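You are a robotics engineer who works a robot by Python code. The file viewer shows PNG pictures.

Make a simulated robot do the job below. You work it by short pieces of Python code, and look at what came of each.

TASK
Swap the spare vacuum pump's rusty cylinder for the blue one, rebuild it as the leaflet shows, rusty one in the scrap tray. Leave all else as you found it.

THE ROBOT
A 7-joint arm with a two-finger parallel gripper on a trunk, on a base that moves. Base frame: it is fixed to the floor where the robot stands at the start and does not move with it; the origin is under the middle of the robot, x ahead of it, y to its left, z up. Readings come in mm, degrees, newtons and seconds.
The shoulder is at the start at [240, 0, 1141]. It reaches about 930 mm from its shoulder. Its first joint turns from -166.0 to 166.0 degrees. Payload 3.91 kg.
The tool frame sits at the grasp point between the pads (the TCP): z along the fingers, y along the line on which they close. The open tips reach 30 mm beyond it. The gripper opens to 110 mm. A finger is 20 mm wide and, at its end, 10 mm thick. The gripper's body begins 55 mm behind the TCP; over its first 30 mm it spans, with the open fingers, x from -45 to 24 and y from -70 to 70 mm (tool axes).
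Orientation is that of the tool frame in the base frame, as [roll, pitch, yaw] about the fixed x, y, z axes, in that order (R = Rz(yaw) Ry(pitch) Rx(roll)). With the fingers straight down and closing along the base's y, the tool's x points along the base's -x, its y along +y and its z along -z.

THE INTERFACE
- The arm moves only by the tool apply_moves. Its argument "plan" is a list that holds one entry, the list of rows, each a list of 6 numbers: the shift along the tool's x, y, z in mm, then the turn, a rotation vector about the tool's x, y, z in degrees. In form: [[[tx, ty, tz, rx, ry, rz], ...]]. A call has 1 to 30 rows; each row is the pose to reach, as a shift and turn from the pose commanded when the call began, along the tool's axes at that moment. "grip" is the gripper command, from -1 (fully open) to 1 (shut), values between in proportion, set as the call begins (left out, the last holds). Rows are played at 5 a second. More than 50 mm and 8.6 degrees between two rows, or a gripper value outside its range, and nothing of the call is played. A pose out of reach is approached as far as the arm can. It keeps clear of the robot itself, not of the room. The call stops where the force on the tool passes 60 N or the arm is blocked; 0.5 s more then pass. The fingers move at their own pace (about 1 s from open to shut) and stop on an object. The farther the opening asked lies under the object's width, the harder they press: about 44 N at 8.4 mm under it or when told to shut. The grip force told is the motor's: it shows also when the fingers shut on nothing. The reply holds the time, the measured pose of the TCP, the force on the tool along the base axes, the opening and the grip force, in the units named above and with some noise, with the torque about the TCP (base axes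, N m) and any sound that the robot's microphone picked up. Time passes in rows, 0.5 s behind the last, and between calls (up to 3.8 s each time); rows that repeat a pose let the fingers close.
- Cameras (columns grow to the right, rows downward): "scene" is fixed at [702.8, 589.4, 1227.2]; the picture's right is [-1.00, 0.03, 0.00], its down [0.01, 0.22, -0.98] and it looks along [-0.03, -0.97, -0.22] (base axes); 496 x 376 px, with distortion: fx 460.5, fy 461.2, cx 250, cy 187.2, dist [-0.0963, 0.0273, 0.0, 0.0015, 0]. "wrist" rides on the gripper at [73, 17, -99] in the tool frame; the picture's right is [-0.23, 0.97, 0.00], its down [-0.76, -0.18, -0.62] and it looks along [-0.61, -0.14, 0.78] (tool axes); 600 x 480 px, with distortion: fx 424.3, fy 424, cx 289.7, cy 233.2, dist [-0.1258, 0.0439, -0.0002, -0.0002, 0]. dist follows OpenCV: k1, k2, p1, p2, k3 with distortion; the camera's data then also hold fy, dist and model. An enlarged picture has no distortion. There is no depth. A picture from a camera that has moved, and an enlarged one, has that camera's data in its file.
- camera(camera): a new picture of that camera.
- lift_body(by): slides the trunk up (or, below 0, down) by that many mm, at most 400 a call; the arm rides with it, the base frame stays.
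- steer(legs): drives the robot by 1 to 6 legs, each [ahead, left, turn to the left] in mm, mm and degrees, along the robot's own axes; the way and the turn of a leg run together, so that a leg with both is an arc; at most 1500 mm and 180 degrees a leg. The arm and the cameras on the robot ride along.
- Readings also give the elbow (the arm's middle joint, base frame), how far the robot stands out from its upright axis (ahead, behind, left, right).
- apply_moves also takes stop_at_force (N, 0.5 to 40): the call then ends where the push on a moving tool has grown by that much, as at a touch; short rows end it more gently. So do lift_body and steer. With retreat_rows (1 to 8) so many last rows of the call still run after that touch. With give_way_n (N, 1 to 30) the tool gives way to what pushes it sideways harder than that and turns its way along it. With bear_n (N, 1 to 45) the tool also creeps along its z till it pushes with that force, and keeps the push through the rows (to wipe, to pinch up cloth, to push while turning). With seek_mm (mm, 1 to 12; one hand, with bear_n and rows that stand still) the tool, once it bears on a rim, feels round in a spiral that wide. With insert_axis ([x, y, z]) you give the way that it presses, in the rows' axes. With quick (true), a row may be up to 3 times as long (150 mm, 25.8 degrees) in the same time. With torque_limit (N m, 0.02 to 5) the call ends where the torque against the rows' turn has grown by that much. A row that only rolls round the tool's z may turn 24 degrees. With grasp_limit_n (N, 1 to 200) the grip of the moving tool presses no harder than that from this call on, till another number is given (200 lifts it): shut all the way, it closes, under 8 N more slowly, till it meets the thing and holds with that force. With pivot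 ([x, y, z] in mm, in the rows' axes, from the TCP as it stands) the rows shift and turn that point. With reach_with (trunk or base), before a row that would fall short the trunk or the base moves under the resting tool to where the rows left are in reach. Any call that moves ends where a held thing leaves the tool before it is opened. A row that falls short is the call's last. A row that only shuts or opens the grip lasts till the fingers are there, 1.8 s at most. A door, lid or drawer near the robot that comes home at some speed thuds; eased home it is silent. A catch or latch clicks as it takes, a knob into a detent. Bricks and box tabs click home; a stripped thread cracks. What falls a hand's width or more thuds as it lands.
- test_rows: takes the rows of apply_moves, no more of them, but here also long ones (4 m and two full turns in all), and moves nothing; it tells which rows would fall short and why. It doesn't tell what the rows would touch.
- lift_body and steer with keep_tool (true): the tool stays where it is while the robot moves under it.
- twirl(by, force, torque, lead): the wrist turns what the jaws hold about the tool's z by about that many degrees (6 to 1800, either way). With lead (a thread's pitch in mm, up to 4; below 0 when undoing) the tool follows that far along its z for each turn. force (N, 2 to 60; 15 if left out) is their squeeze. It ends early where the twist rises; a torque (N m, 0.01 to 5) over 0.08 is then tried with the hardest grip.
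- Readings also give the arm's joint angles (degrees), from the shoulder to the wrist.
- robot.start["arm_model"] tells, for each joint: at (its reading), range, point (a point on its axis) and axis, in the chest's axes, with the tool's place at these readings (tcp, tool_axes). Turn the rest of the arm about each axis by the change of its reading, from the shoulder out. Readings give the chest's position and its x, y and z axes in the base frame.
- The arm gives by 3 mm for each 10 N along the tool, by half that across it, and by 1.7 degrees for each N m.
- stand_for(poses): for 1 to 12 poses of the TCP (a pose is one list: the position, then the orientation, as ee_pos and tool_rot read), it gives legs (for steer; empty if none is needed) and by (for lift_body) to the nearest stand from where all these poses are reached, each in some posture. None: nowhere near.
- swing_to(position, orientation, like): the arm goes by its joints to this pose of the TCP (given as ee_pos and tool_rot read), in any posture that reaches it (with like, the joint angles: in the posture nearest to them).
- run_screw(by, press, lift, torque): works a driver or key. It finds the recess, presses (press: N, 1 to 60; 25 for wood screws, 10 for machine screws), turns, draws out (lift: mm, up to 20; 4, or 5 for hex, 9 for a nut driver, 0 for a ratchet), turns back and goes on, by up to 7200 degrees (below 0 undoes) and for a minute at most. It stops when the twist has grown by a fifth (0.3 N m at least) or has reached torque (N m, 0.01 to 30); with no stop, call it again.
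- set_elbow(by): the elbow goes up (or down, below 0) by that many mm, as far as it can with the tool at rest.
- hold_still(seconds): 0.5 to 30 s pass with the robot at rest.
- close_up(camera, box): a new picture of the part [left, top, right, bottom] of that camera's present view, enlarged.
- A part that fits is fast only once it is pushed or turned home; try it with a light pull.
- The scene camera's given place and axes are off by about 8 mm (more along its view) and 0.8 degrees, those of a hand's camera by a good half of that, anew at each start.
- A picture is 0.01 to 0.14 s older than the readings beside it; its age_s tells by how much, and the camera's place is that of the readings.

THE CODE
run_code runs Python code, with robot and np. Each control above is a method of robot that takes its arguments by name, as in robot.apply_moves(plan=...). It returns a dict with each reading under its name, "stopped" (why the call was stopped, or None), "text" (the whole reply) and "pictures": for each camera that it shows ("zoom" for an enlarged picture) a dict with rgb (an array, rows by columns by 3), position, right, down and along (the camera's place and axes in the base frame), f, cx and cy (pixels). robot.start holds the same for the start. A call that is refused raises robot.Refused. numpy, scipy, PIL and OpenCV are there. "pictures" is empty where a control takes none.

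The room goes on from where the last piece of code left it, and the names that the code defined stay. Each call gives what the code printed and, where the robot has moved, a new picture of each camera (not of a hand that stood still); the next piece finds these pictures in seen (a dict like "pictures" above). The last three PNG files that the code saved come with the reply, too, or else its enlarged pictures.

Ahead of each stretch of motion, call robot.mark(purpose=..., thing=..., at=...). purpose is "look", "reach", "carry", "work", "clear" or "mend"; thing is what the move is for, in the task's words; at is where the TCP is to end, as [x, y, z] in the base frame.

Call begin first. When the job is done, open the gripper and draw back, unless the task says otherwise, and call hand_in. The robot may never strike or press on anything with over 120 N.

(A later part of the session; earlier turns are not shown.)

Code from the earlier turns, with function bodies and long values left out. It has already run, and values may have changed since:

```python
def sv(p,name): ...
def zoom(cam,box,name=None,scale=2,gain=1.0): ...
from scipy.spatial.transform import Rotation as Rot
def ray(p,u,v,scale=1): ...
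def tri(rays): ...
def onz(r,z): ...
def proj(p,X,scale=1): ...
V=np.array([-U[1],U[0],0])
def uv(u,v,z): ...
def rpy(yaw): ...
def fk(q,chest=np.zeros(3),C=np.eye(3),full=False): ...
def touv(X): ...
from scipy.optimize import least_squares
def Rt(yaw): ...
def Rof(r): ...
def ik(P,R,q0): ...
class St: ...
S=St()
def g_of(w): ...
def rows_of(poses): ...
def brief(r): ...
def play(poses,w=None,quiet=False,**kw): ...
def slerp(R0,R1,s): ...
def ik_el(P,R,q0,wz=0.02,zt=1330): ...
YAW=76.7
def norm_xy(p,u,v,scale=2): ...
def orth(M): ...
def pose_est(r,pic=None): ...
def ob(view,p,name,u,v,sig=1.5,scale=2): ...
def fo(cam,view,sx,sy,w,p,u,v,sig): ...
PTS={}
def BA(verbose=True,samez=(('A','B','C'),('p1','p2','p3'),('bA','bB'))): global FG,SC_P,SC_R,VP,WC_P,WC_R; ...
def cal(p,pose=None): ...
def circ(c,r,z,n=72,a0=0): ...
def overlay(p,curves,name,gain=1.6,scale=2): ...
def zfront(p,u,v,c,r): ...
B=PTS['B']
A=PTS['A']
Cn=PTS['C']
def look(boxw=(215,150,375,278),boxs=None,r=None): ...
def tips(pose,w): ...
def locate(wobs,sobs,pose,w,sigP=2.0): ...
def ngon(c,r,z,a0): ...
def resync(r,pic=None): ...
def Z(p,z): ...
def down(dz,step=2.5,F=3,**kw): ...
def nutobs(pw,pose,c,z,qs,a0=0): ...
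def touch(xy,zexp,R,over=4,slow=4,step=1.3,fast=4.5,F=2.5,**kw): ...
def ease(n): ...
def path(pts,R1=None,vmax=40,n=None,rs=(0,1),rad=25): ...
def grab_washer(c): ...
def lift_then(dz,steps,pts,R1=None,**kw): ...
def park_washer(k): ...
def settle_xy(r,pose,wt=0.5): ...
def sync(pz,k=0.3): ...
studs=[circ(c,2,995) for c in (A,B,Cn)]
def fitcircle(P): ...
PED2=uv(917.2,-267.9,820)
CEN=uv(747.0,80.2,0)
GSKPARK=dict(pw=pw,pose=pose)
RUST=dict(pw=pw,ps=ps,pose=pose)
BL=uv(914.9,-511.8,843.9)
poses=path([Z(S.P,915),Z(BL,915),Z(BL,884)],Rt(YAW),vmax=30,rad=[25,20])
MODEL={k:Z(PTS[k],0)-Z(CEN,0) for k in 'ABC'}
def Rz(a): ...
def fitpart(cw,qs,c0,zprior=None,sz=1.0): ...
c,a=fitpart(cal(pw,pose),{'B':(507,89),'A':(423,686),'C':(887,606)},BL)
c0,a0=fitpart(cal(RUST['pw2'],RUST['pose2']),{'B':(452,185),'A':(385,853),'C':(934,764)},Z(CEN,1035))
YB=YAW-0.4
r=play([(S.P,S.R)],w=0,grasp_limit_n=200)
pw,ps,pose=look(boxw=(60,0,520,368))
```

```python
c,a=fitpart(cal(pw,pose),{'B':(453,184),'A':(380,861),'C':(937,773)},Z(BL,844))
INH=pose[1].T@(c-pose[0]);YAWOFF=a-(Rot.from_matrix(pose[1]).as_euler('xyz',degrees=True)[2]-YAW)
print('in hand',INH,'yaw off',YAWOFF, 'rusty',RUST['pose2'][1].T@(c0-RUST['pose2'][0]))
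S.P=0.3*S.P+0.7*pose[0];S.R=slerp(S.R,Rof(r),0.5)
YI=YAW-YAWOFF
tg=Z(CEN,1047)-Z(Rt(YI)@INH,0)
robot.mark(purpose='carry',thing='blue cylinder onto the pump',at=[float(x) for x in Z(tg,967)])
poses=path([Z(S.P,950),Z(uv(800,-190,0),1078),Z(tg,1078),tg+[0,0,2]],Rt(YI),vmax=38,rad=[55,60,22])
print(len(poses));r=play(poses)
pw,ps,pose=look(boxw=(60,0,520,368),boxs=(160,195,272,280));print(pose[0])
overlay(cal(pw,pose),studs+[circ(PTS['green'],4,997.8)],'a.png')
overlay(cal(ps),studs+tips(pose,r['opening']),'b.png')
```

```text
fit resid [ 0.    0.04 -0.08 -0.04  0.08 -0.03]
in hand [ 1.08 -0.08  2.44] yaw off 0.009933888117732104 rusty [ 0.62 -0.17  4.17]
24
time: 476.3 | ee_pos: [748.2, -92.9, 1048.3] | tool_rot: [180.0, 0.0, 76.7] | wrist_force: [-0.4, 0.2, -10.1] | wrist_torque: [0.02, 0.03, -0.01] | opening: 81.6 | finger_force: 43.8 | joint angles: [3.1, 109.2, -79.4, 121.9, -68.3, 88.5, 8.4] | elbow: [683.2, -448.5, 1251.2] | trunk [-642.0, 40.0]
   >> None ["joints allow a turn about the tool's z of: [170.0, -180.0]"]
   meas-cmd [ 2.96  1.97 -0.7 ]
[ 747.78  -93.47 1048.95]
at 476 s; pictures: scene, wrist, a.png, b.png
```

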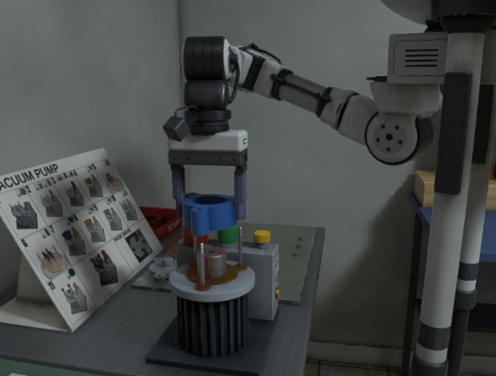

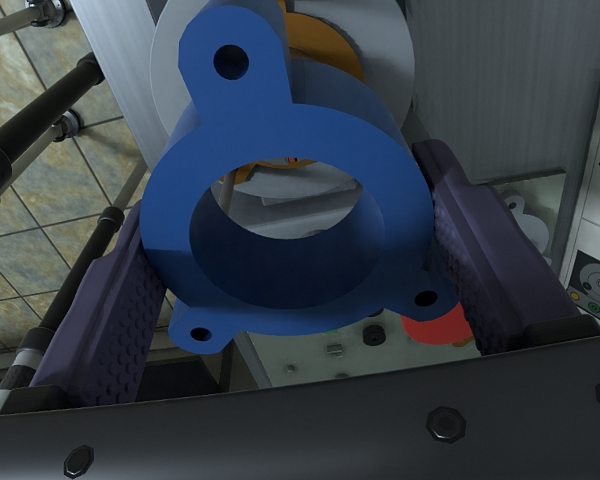

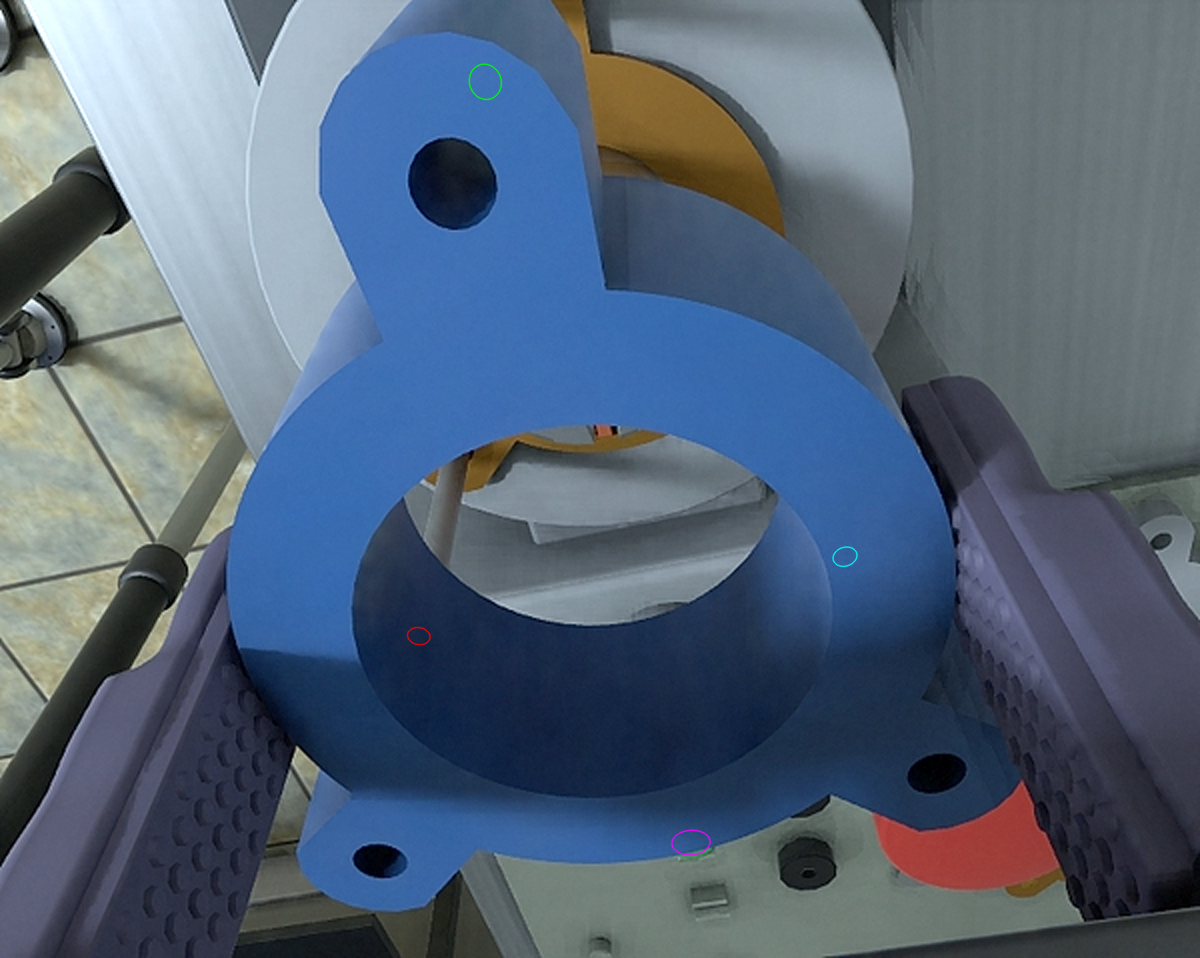

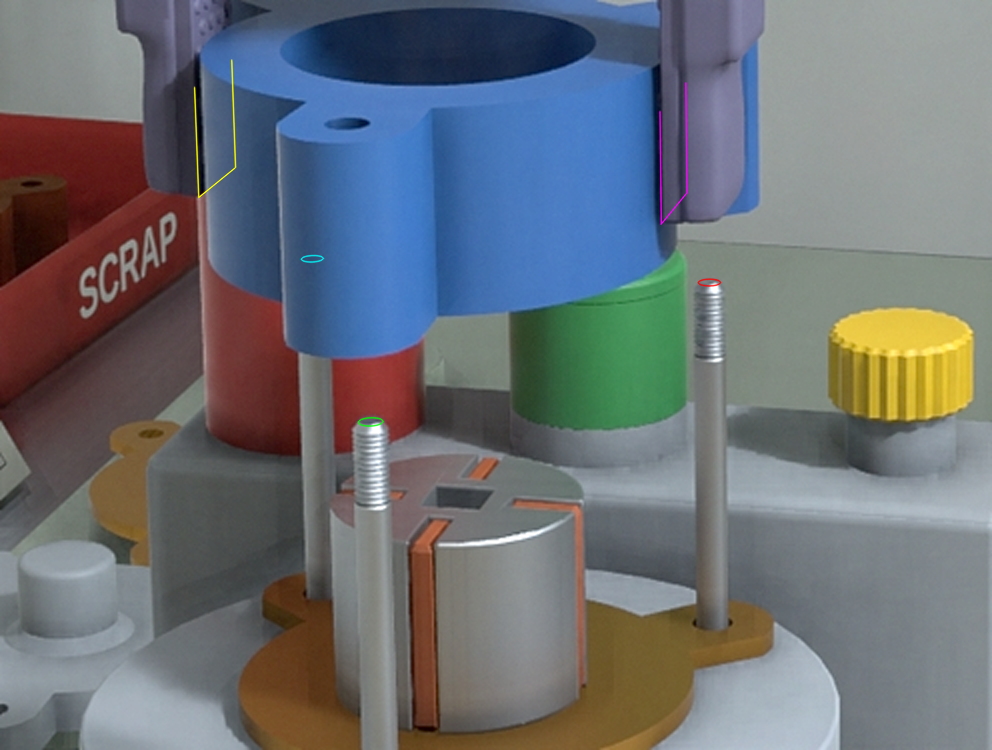

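```python
cw=cal(pw,pose);ctop=pose[0]+pose[1]@INH
cB=Z(onz(ray(cw,605,289,2),ctop[2])-ctop,0);cA=Z(onz(ray(cw,479,850,2),ctop[2])-ctop,0);print(touv(cB),touv(cA))
GB=Z(CEN,928.5)+cB;GA=Z(CEN,928.5)+cA
pzr=locate([(RUST['pw2'],597,61,GB),(RUST['pw2'],519,460,GA),(RUST['pw2'],704,875,PTS['green'])],[(RUST['ps2'],213,248,1,1),(RUST['ps2'],671,276,1,-1)],RUST['pose2'],81.9)
print('rusty lifted: part centre off',touv(pzr[0]+pzr[1]@np.array([0.62,-0.17,4.17])-CEN))
pz=locate([(pw,590,52,GB),(pw,516,439,GA)],[(ps,201,194,1,1),(ps,662,222,1,-1)],pose,81.8)
print(pz[0],pz[0]-S.P,Rot.from_matrix(pz[1]).as_euler('xyz',degrees=True))
ct=pz[0]+pz[1]@INH;print('blue centre off',touv(ct-CEN))
print('B hole in scene',proj(cal(ps),ct+MODEL['B'],2),'seen (347,123)')
```

```text
[10.6  39.82  0.  ] [-23.82 -33.19   0.  ]
resid [-0.01 -0.52  0.9  -0.43 -0.02  0.2  -1.38  0.09  0.75  0.07]
rusty lifted: part centre off [   0.36    0.83 1035.26]
resid [-0.27 -0.03  0.18  0.07 -0.58  0.36  0.61 -0.33]
[ 747.45  -94.   1049.15] [2.21 0.87 0.15] [179.95  -0.03  76.74]
blue centre off [   1.95    1.36 1046.71]
B hole in scene [[347.2  119.73]] seen (347,123)
at 476 s; pictures: none, as the robot has not moved
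```

```python
sync(pz,0.3)
tg=Z(CEN+0.2*V,1036.5)-Z(Rt(YI)@INH,0)
r=play(path([tg],Rt(YI),vmax=5))
pw,ps,pose=look(boxw=(60,0,520,368),boxs=(160,195,272,280));print(pose[0])
ref=(tg,pose[1])
overlay(cal(pw,ref),[GB[None],GA[None],circ(PTS['green'],4,997.8)],'a.png')
overlay(cal(ps),studs+tips(ref,r['opening'])+[circ(c_,3.5,1034.06) for c_ in (A,B,Cn)],'b.png')
```

```text
time: 477.8 | ee_pos: [745.9, -94.9, 1036.7] | tool_rot: [180.0, 0.0, 76.7] | wrist_force: [0.1, -0.4, -8.6] | wrist_torque: [-0.02, 0.0, 0.03] | opening: 81.6 | finger_force: 44.3 | joint angles: [3.2, 108.5, -80.8, 123.0, -69.6, 87.4, 9.0] | elbow: [686.7, -453.3, 1247.4] | trunk [-642.0, 40.0]
   >> None ["joints allow a turn about the tool's z of: [170.0, -180.0]"]
   meas-cmd [ 0.61 -0.23  0.2 ]
[ 745.23  -95.22 1036.2 ]
at 478 s; pictures: scene, wrist, a.png, b.png
```

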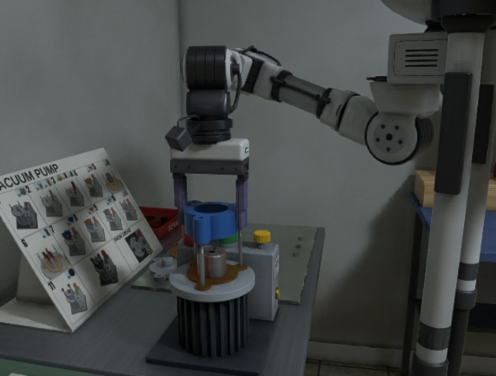

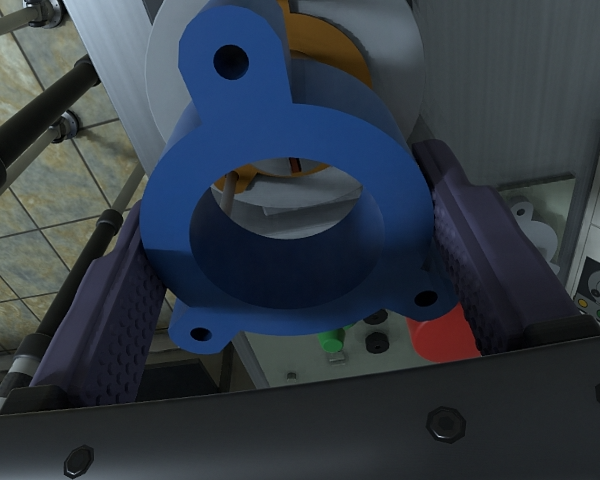

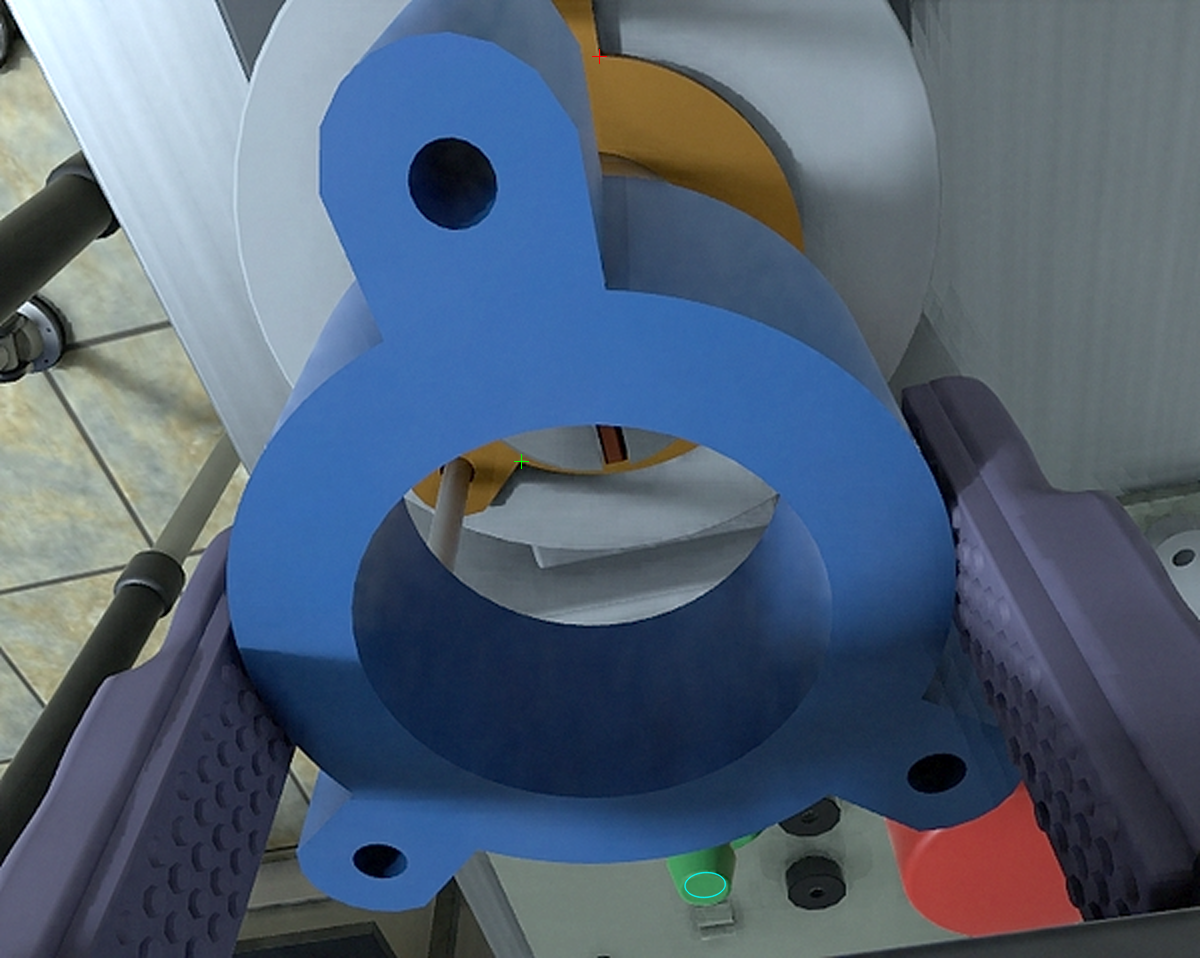

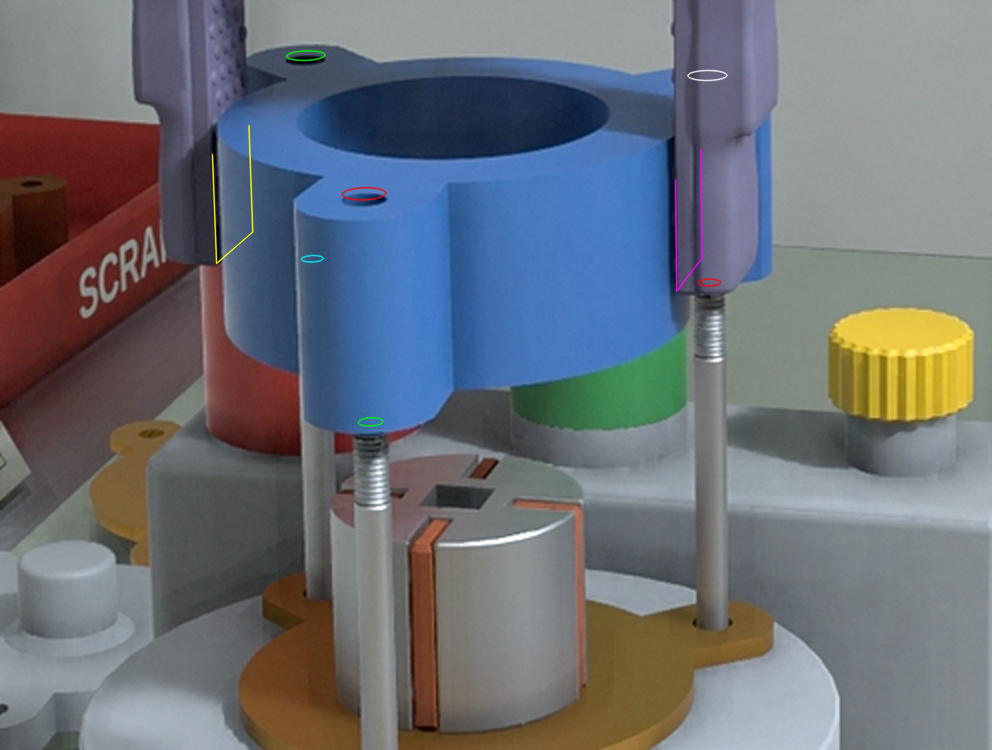

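```python
zs=list(np.linspace(1036.5,1028.5,6)[1:])+list(np.linspace(1028.5,1004,6)[1:])+list(np.linspace(1004,998,4)[1:])+list(np.linspace(998,972,7)[1:])+list(np.linspace(972,962,7)[1:])
r=play([(Z(S.P,z),S.R) for z in zs],stop_at_force=8)
if r['stopped']: S.P=Z(S.P,r['ee_pos'][2])
pw,ps,pose=look(boxw=(60,0,520,368),boxs=(160,225,262,302));print(pose[0])
overlay(cal(pw,pose),studs,'a.png')
overlay(cal(ps),studs+[circ(CEN,41,964.6)],'b.png')
```

```text
time: 483.2 | ee_pos: [745.1, -95.3, 967.1] | tool_rot: [180.0, 0.0, 76.7] | wrist_force: [-0.4, 0.7, -8.3] | wrist_torque: [-0.03, -0.04, 0.01] | opening: 81.6 | finger_force: 44.2 | joint angles: [1.9, 104.5, -89.7, 125.7, -78.0, 81.9, 11.0] | elbow: [694.2, -449.6, 1216.3] | trunk [-641.0, 41.0]
   >> stopped in row 24: the force on the tool changed by as much as was asked; the commanded pose now lies on the row's line, as far along as the tool got ["joints allow a turn about the tool's z of: [160.0, -180.0]", "stopped in row 24: the force on the tool changed by as much as was asked; the commanded pose now lies on the row's line, as far along as the tool got"]
   meas-cmd [-0.19 -0.63  5.1 ]
[744.73 -95.37 967.05]
at 483 s; pictures: scene, wrist, a.png, b.png
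```

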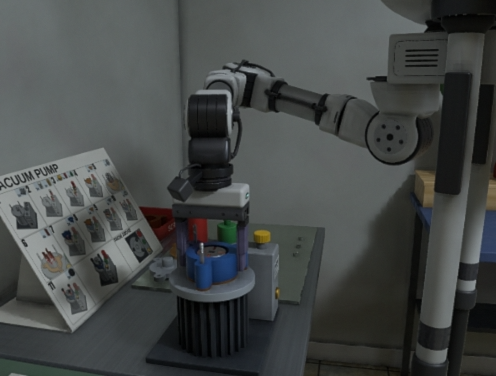

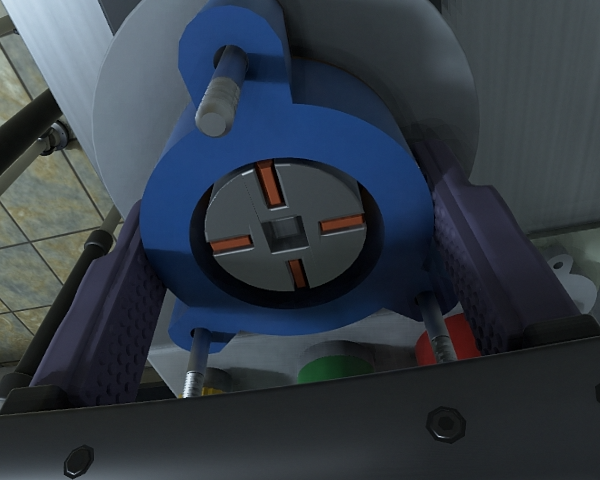

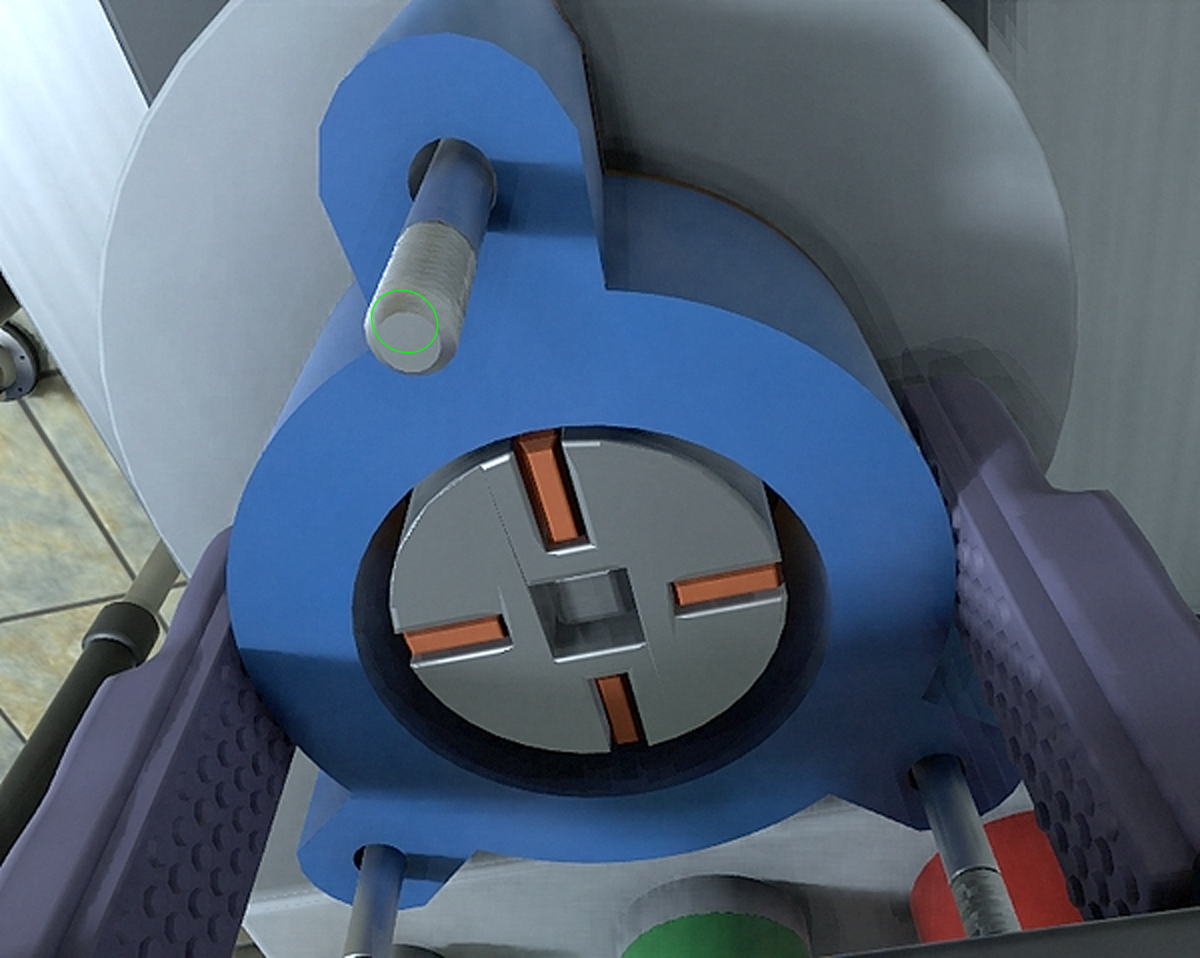

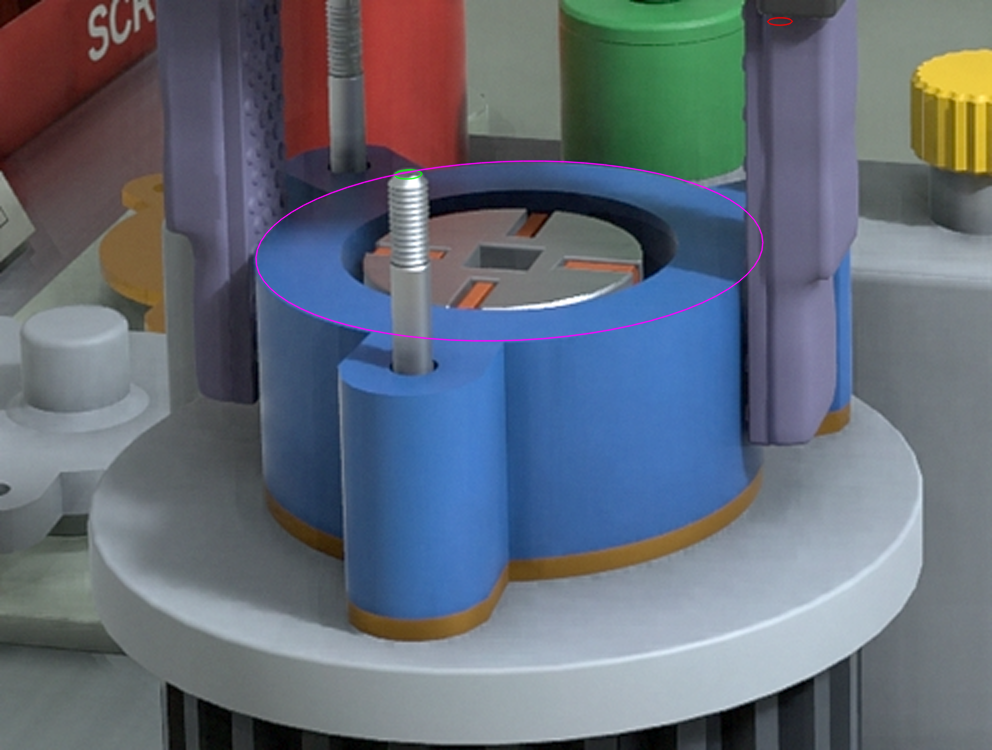

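```python
S.P=Z(S.P,968.8)
robot.mark(purpose='clear',thing='blue cylinder',at=[float(x) for x in Z(S.P,1040)])
r=play([(S.P,S.R)],w=94,quiet=True)
cg,ag=fitpart(cal(GSKPARK['pw'],GSKPARK['pose']),{'B':(482,122),'A':(407,736),'C':(892,652)},Z(PED2,825))
print('gasket parked',touv(cg),ag,cg-GSKPARK['pose'][0])
robot.mark(purpose='reach',thing='upper gasket',at=[float(x) for x in Z(cg,852.3)])
poses=path([Z(S.P,1062),Z(uv(860,-150,0),1062),Z(cg,950),Z(cg,864)],Rt(YAW+ag),vmax=40,rad=[32,60,50])
print(len(poses));r=play(poses)
pw,ps,pose=look(boxw=(60,0,520,368));print(pose[0])
overlay(cal(pw,pose),[circ(cg+Rz(ag)@MODEL[k],3.5,cg[2]) for k in 'ABC'],'a.png',gain=2)
ps=zoom('scene',[172,225,256,289],'b.png',gain=1.6)
```

```text
fit resid [-0.12  0.13 -0.14 -0.39  0.29  0.18]
gasket parked [ 916.41 -267.07  825.63] 0.0063060800290125315 [ -0.09   0.12 -27.47]
19
time: 488.0 | ee_pos: [828.2, -471.0, 862.7] | tool_rot: [180.0, 0.0, 76.7] | wrist_force: [0.8, 0.0, -0.3] | wrist_torque: [0.0, 0.0, 0.0] | opening: 93.7 | finger_force: 0.0 | joint angles: [43.8, 86.8, -96.1, 107.8, -94.9, 85.2, -47.6] | elbow: [497.1, -615.3, 1098.8] | trunk [-641.0, 41.0]
   >> None ["joints allow a turn about the tool's z of: [230.0, -120.0]"]
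   meas-cmd [-2.2  -0.27 -1.3 ]
[ 829.43 -470.17  862.5 ]
at 488 s; pictures: scene, wrist, a.png, b.png
```

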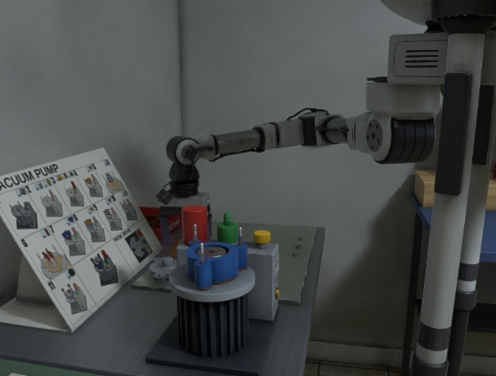

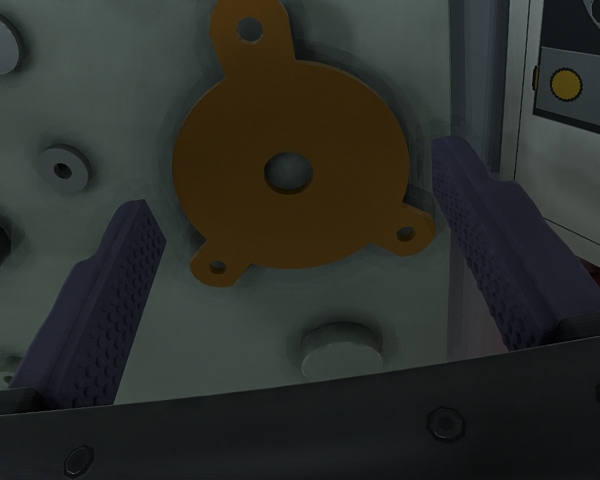

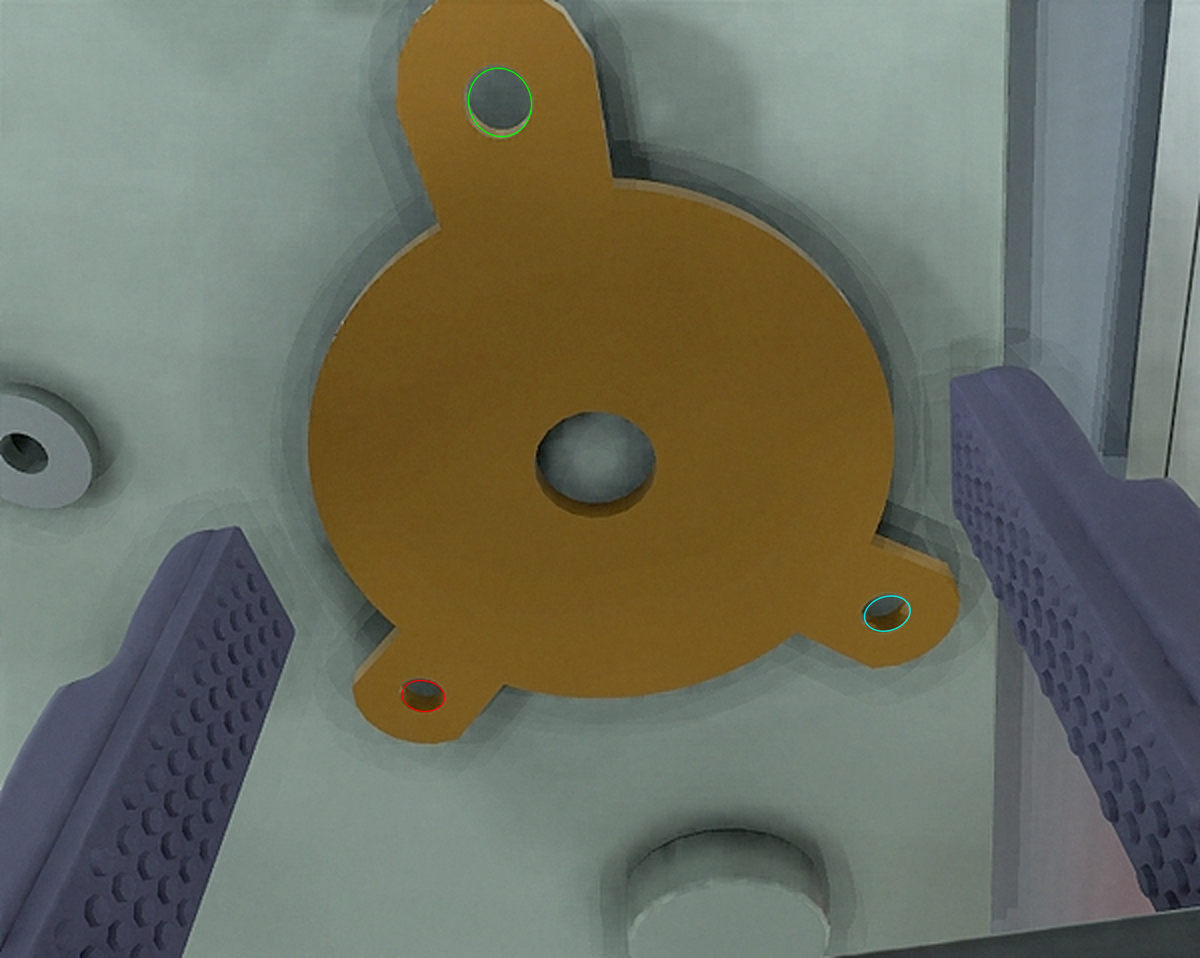

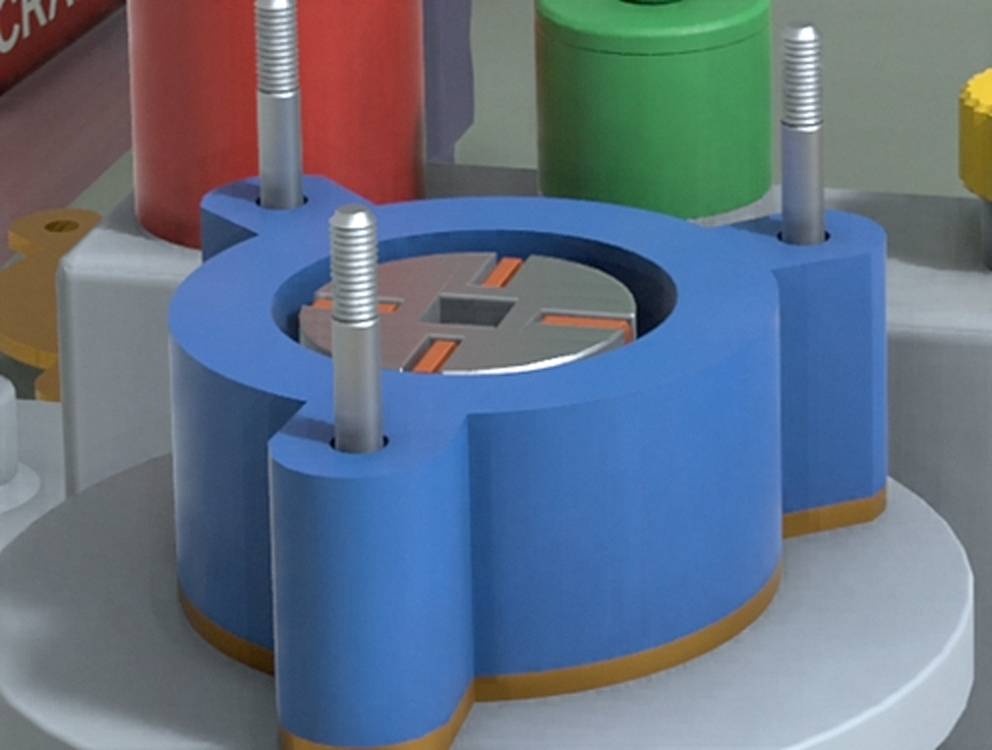

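```python
c,a=fitpart(cal(pw,pose),{'B':(499,103),'A':(422,696),'C':(886,613)},cg)
print(c-pose[0],a)
sync(pose,0.4)
r=play(path([c+[0,0,27.0]],Rt(YAW+a),vmax=4),w=88)
pw,ps,pose=look(boxw=(60,0,520,368));print(pose[0])
overlay(cal(pw,pose),[circ(pose[0]-[0,0,27.0]+Rz(a)@MODEL[k],3.5,pose[0][2]-27.0) for k in 'ABC'],'a.png',gain=2)
```

```text
fit resid [-0.11 -0.03  0.15 -0.22  0.01  0.25]
[  0.86  -0.56 -36.92] -0.0006928880839072143
time: 490.1 | ee_pos: [828.9, -471.8, 853.5] | tool_rot: [180.0, 0.0, 76.7] | wrist_force: [0.3, 0.3, -0.7] | wrist_torque: [0.01, 0.01, -0.01] | opening: 87.8 | finger_force: 0.0 | joint angles: [43.8, 86.1, -97.0, 107.4, -95.8, 84.5, -47.8] | elbow: [500.6, -615.3, 1099.2] | trunk [-641.0, 41.0]
   >> None ["joints allow a turn about the tool's z of: [230.0, -120.0]"]
   meas-cmd [-1.39 -1.07  0.92]
[ 829.48 -471.42  852.7 ]
at 490 s; pictures: scene, wrist, a.png
```

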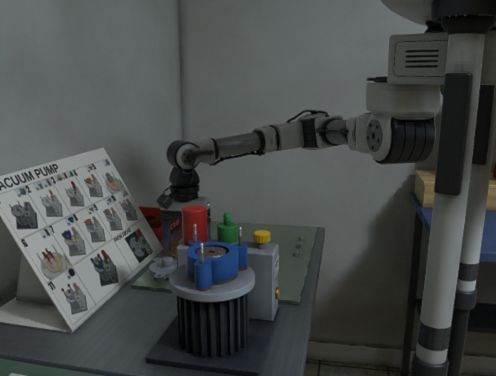

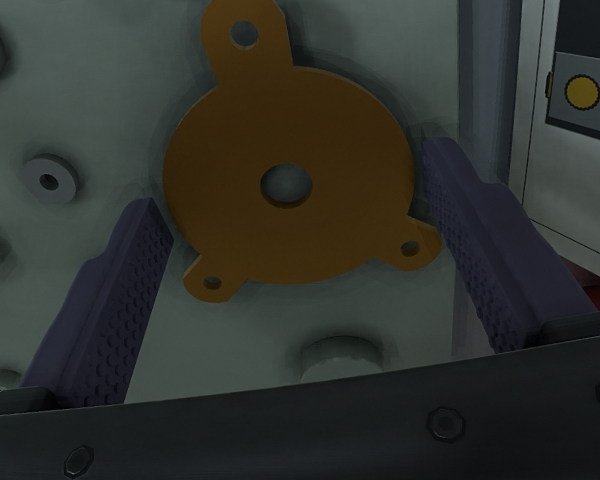

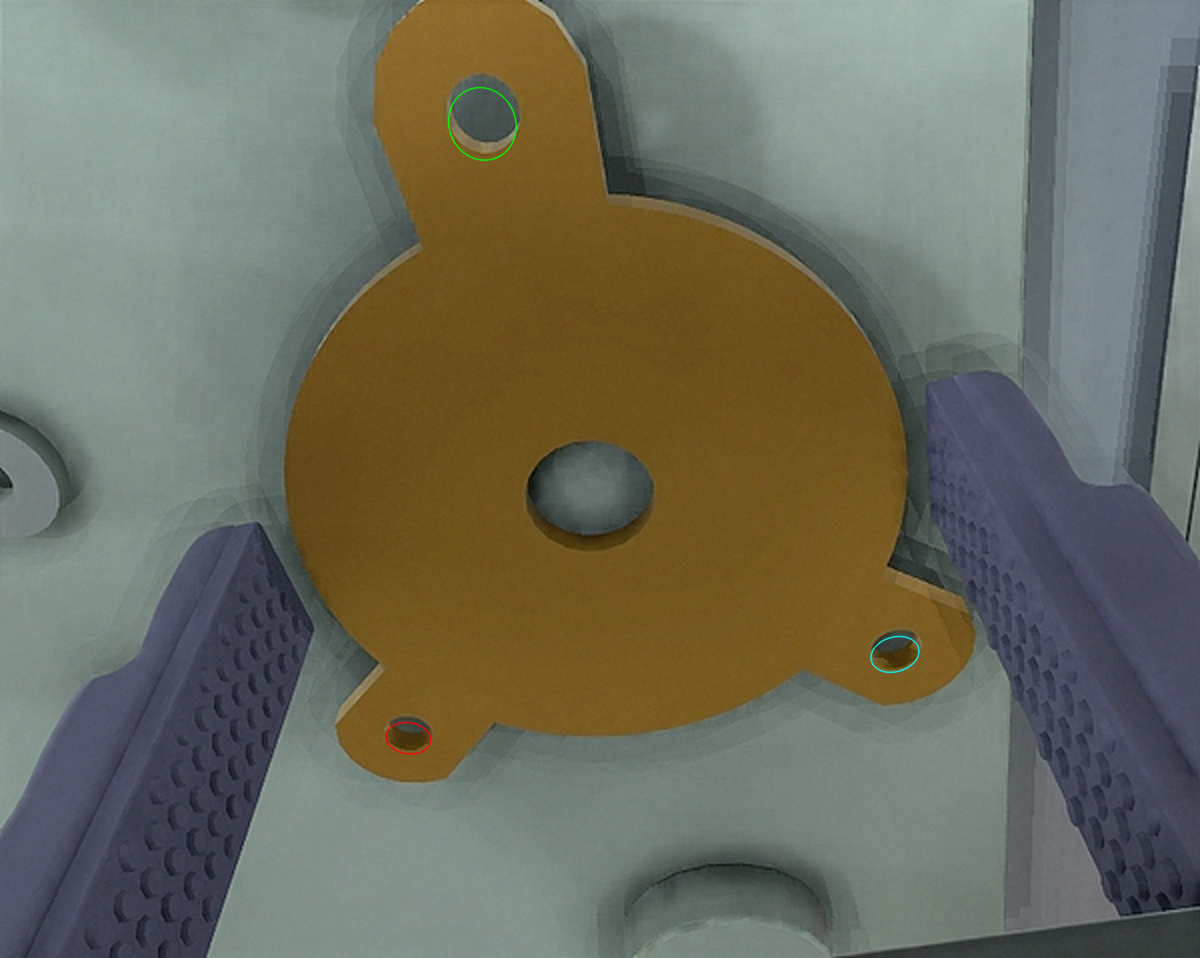

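```python
c,a=fitpart(cal(pw,pose),{'B':(484,113),'A':(409,732),'C':(896,649)},cg)
d=c-pose[0];print(touv(d),a)
if -27.6<d[2]<-26.2:
    r=play([(S.P,S.R)],w=0,grasp_limit_n=18)
    pw,ps,pose=look(boxw=(60,0,520,368));overlay(cal(pw,pose),[],'a.png',gain=2)
```

```text
fit resid [ 0.14  0.18 -0.45  0.17  0.23 -0.42]
[  0.43   0.9  -27.25] -0.07822285893836356
time: 491.3 | ee_pos: [829.0, -471.8, 853.5] | tool_rot: [180.0, 0.0, 76.7] | wrist_force: [0.2, 0.5, 0.5] | wrist_torque: [0.0, -0.02, 0.03] | opening: 78.6 | finger_force: 17.2 | joint angles: [43.8, 86.1, -97.0, 107.4, -95.8, 84.5, -47.9] | elbow: [500.6, -615.3, 1099.2] | trunk [-641.0, 41.0]
   >> None ['mean force: [0.13, -0.03, 0.34]', "joints allow a turn about the tool's z of: [230.0, -120.0]"]
   meas-cmd [-1.29 -1.07  0.92]
at 491 s; pictures: scene, wrist, a.png
```

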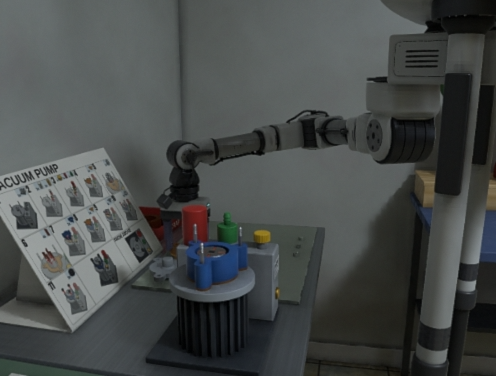

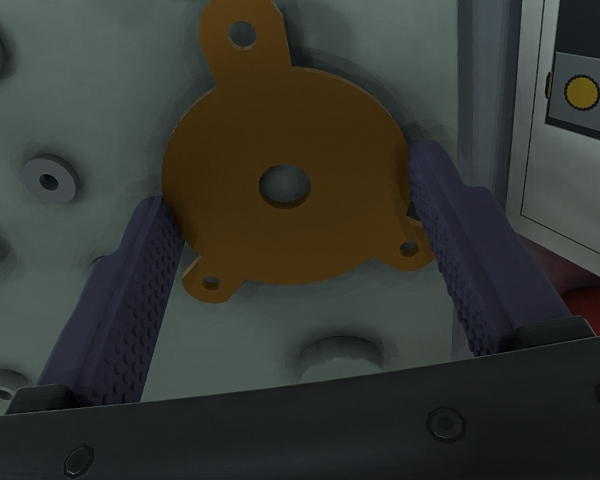

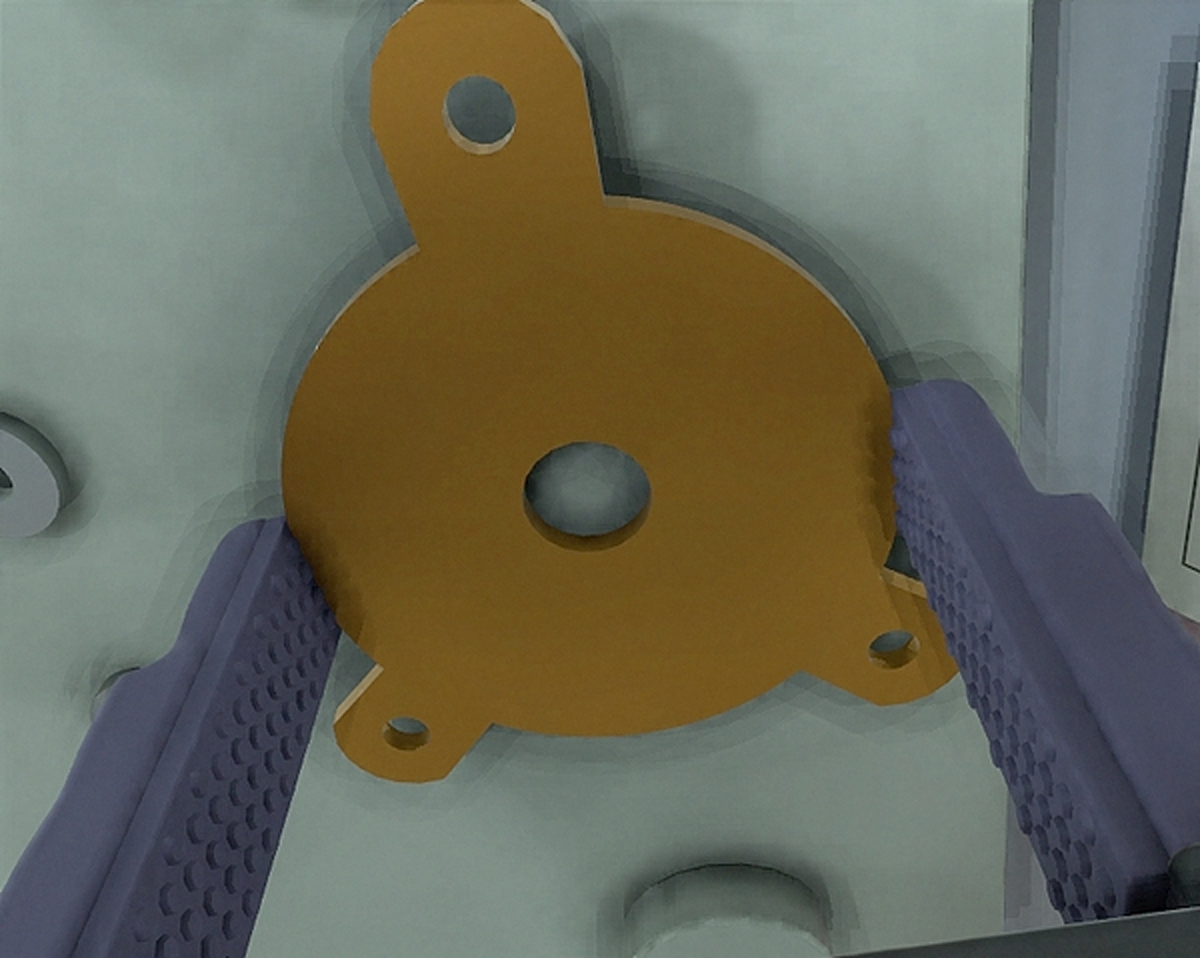

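```python
c,a=fitpart(cal(pw,pose),{'B':(480,115),'A':(406,733),'C':(894,649)},cg)
INH=pose[1].T@(c-pose[0]);YAWOFF=a-(Rot.from_matrix(pose[1]).as_euler('xyz',degrees=True)[2]-YAW)
print('in hand',INH,'yaw off',YAWOFF)
S.P=0.5*S.P+0.5*pose[0];S.R=slerp(S.R,Rof(r),0.5)
YI=YAW-YAWOFF
tg=Z(CEN,1037)-Z(Rt(YI)@INH,0)
robot.mark(purpose='carry',thing='upper gasket onto the pump',at=[float(x) for x in Z(tg,995.7)])
poses=path([Z(S.P,950),Z(uv(850,-160,0),1068),Z(tg,1068),tg],Rt(YI),vmax=36,rad=[55,60,22])
print(len(poses));r=play(poses)
pw,ps,pose=look(boxw=(60,0,520,368),boxs=(170,205,262,275));print(pose[0])
overlay(cal(pw,pose),studs+[circ(PTS['green'],4,997.8)],'a.png')
overlay(cal(ps),studs+tips(pose,r['opening']),'b.png')
```

```text
fit resid [ 0.01 -0.07  0.13  0.08 -0.13  0.03]
in hand [ 0.86  0.02 27.22] yaw off -0.036239324829559105
19
time: 495.4 | ee_pos: [743.4, -94.8, 1037.7] | tool_rot: [180.0, 0.0, 76.7] | wrist_force: [0.0, -0.6, -1.2] | wrist_torque: [0.03, 0.01, -0.01] | opening: 78.6 | finger_force: 16.9 | joint angles: [2.7, 106.7, -79.7, 122.9, -70.4, 89.3, 9.7] | elbow: [687.4, -452.6, 1235.5] | trunk [-641.0, 41.0]
   >> None ["joints allow a turn about the tool's z of: [170.0, -180.0]"]
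   meas-cmd [-1.8  -0.17  0.7 ]
[ 744.43  -94.17 1037.75]
at 495 s; pictures: scene, wrist, a.png, b.png
```

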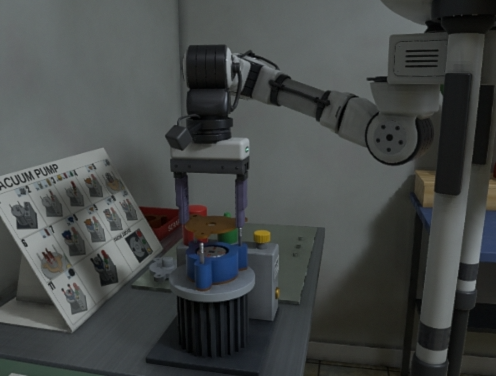

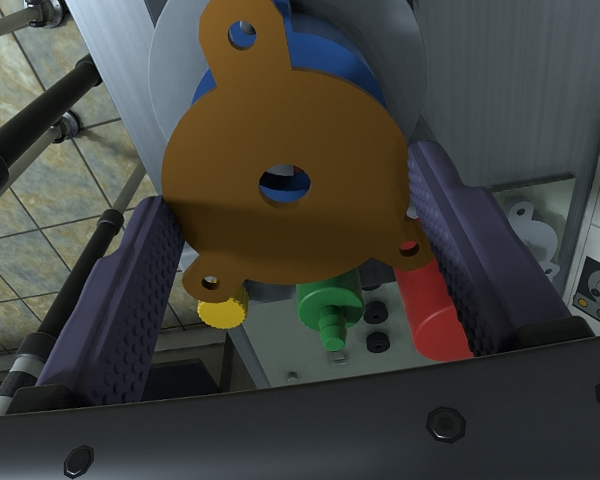

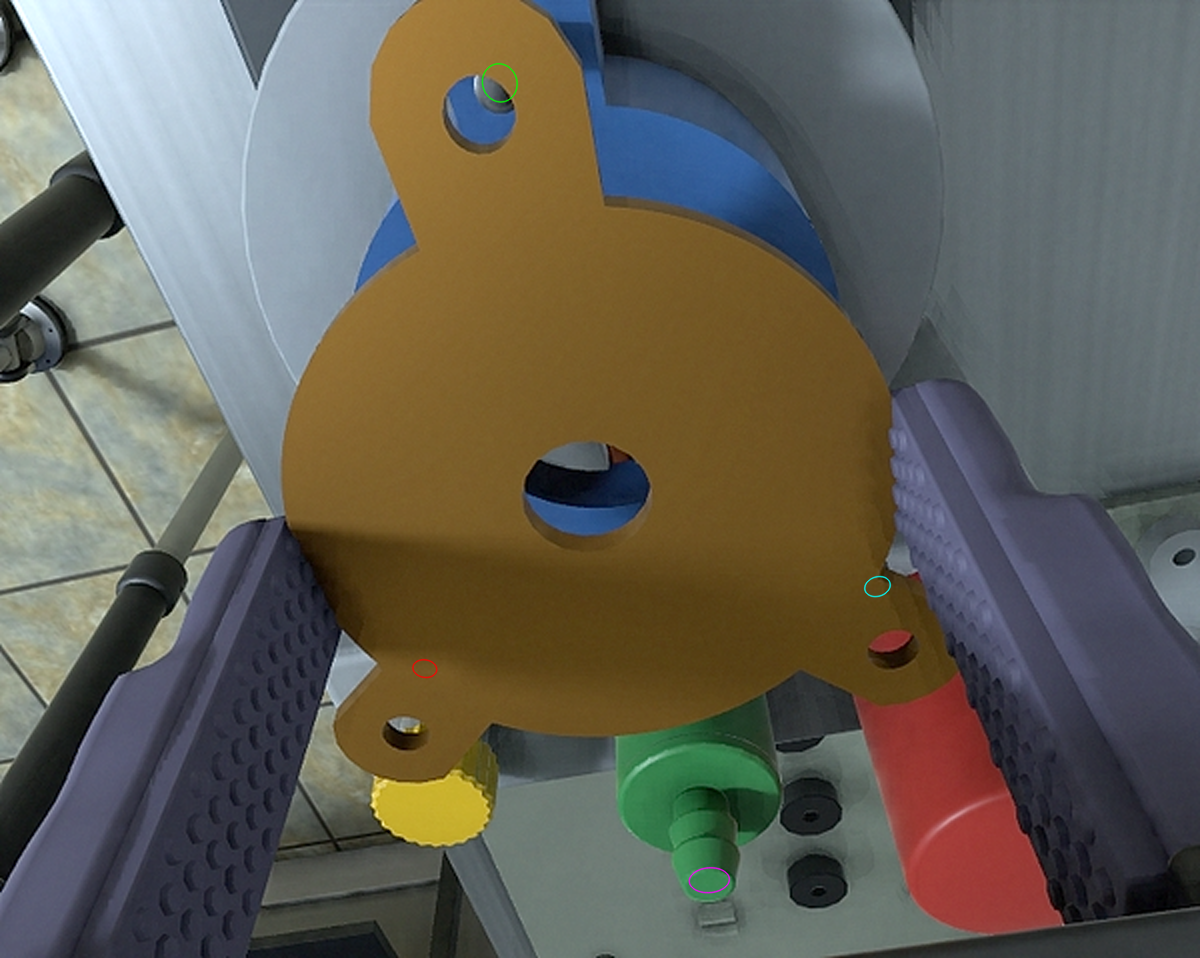

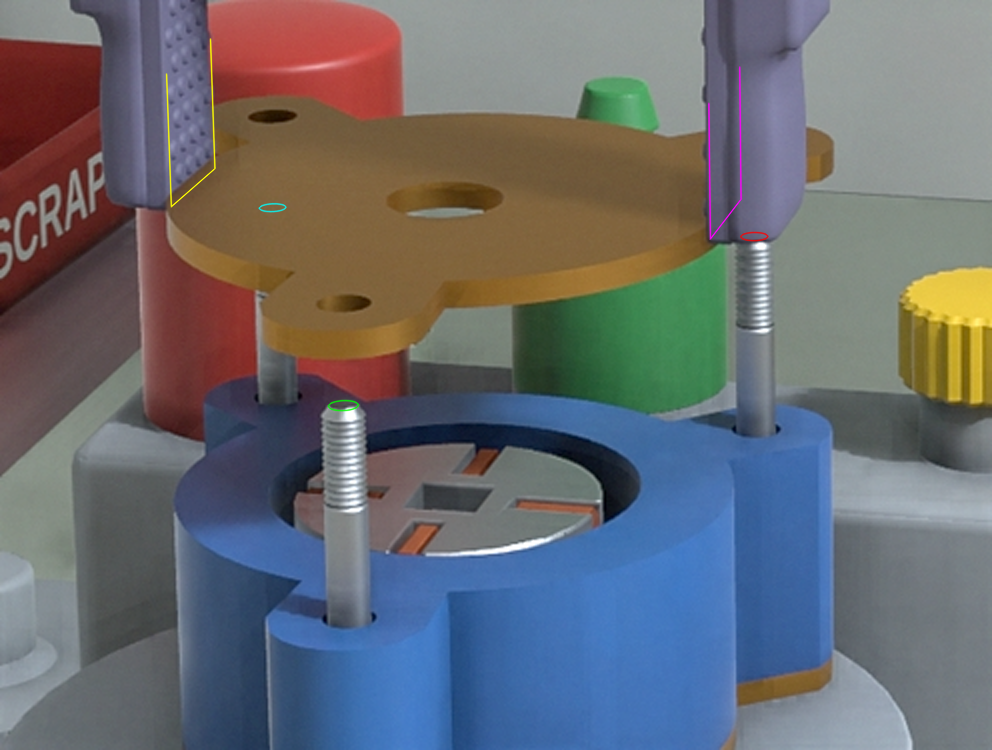

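```python
pz=locate([(pw,500,87,Z(B,995)),(pw,709,886,PTS['green'])],[(ps,169,207,1,1),(ps,710,240,1,-1)],pose,78.6)
print(pz[0],pz[0]-S.P,Rot.from_matrix(pz[1]).as_euler('xyz',degrees=True))
ct=pz[0]+pz[1]@INH;print('centre off',touv(ct-CEN))
sync(pz,0.3)
tg=Z(CEN,1028.5)-Z(Rt(YI)@INH,0)
r=play(path([tg],Rt(YI),vmax=5))
pw,ps,pose=look(boxw=(160,0,320,128),boxs=(170,205,262,275));print(pose[0])
ref=(tg,pose[1])
overlay(cal(pw,ref),studs,'a.png')
overlay(cal(ps),studs+tips(ref,r['opening'])+[circ(c_,3.5,1028.5-INH[2]) for c_ in (A,B,Cn)],'b.png')
```

```text
resid [ 0.12  0.16  0.05 -1.23  0.32  0.39 -0.5   0.08]
[ 744.56  -93.7  1037.61] [-0.64  0.93  0.61] [179.98  -0.06  76.75]
centre off [  -0.83    0.78 1010.39]
time: 496.8 | ee_pos: [746.8, -96.1, 1027.5] | tool_rot: [180.0, 0.0, 76.7] | wrist_force: [0.3, -1.1, -1.4] | wrist_torque: [0.0, -0.03, 0.01] | opening: 78.6 | finger_force: 17.9 | joint angles: [2.6, 105.1, -80.7, 123.3, -72.3, 89.2, 9.8] | elbow: [688.8, -452.2, 1225.6] | trunk [-641.0, 41.0]
   >> None ["joints allow a turn about the tool's z of: [170.0, -180.0]"]
   meas-cmd [ 1.6  -1.47 -1.  ]
[ 747.08  -95.77 1027.7 ]
at 497 s; pictures: scene, wrist, a.png, b.png
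```

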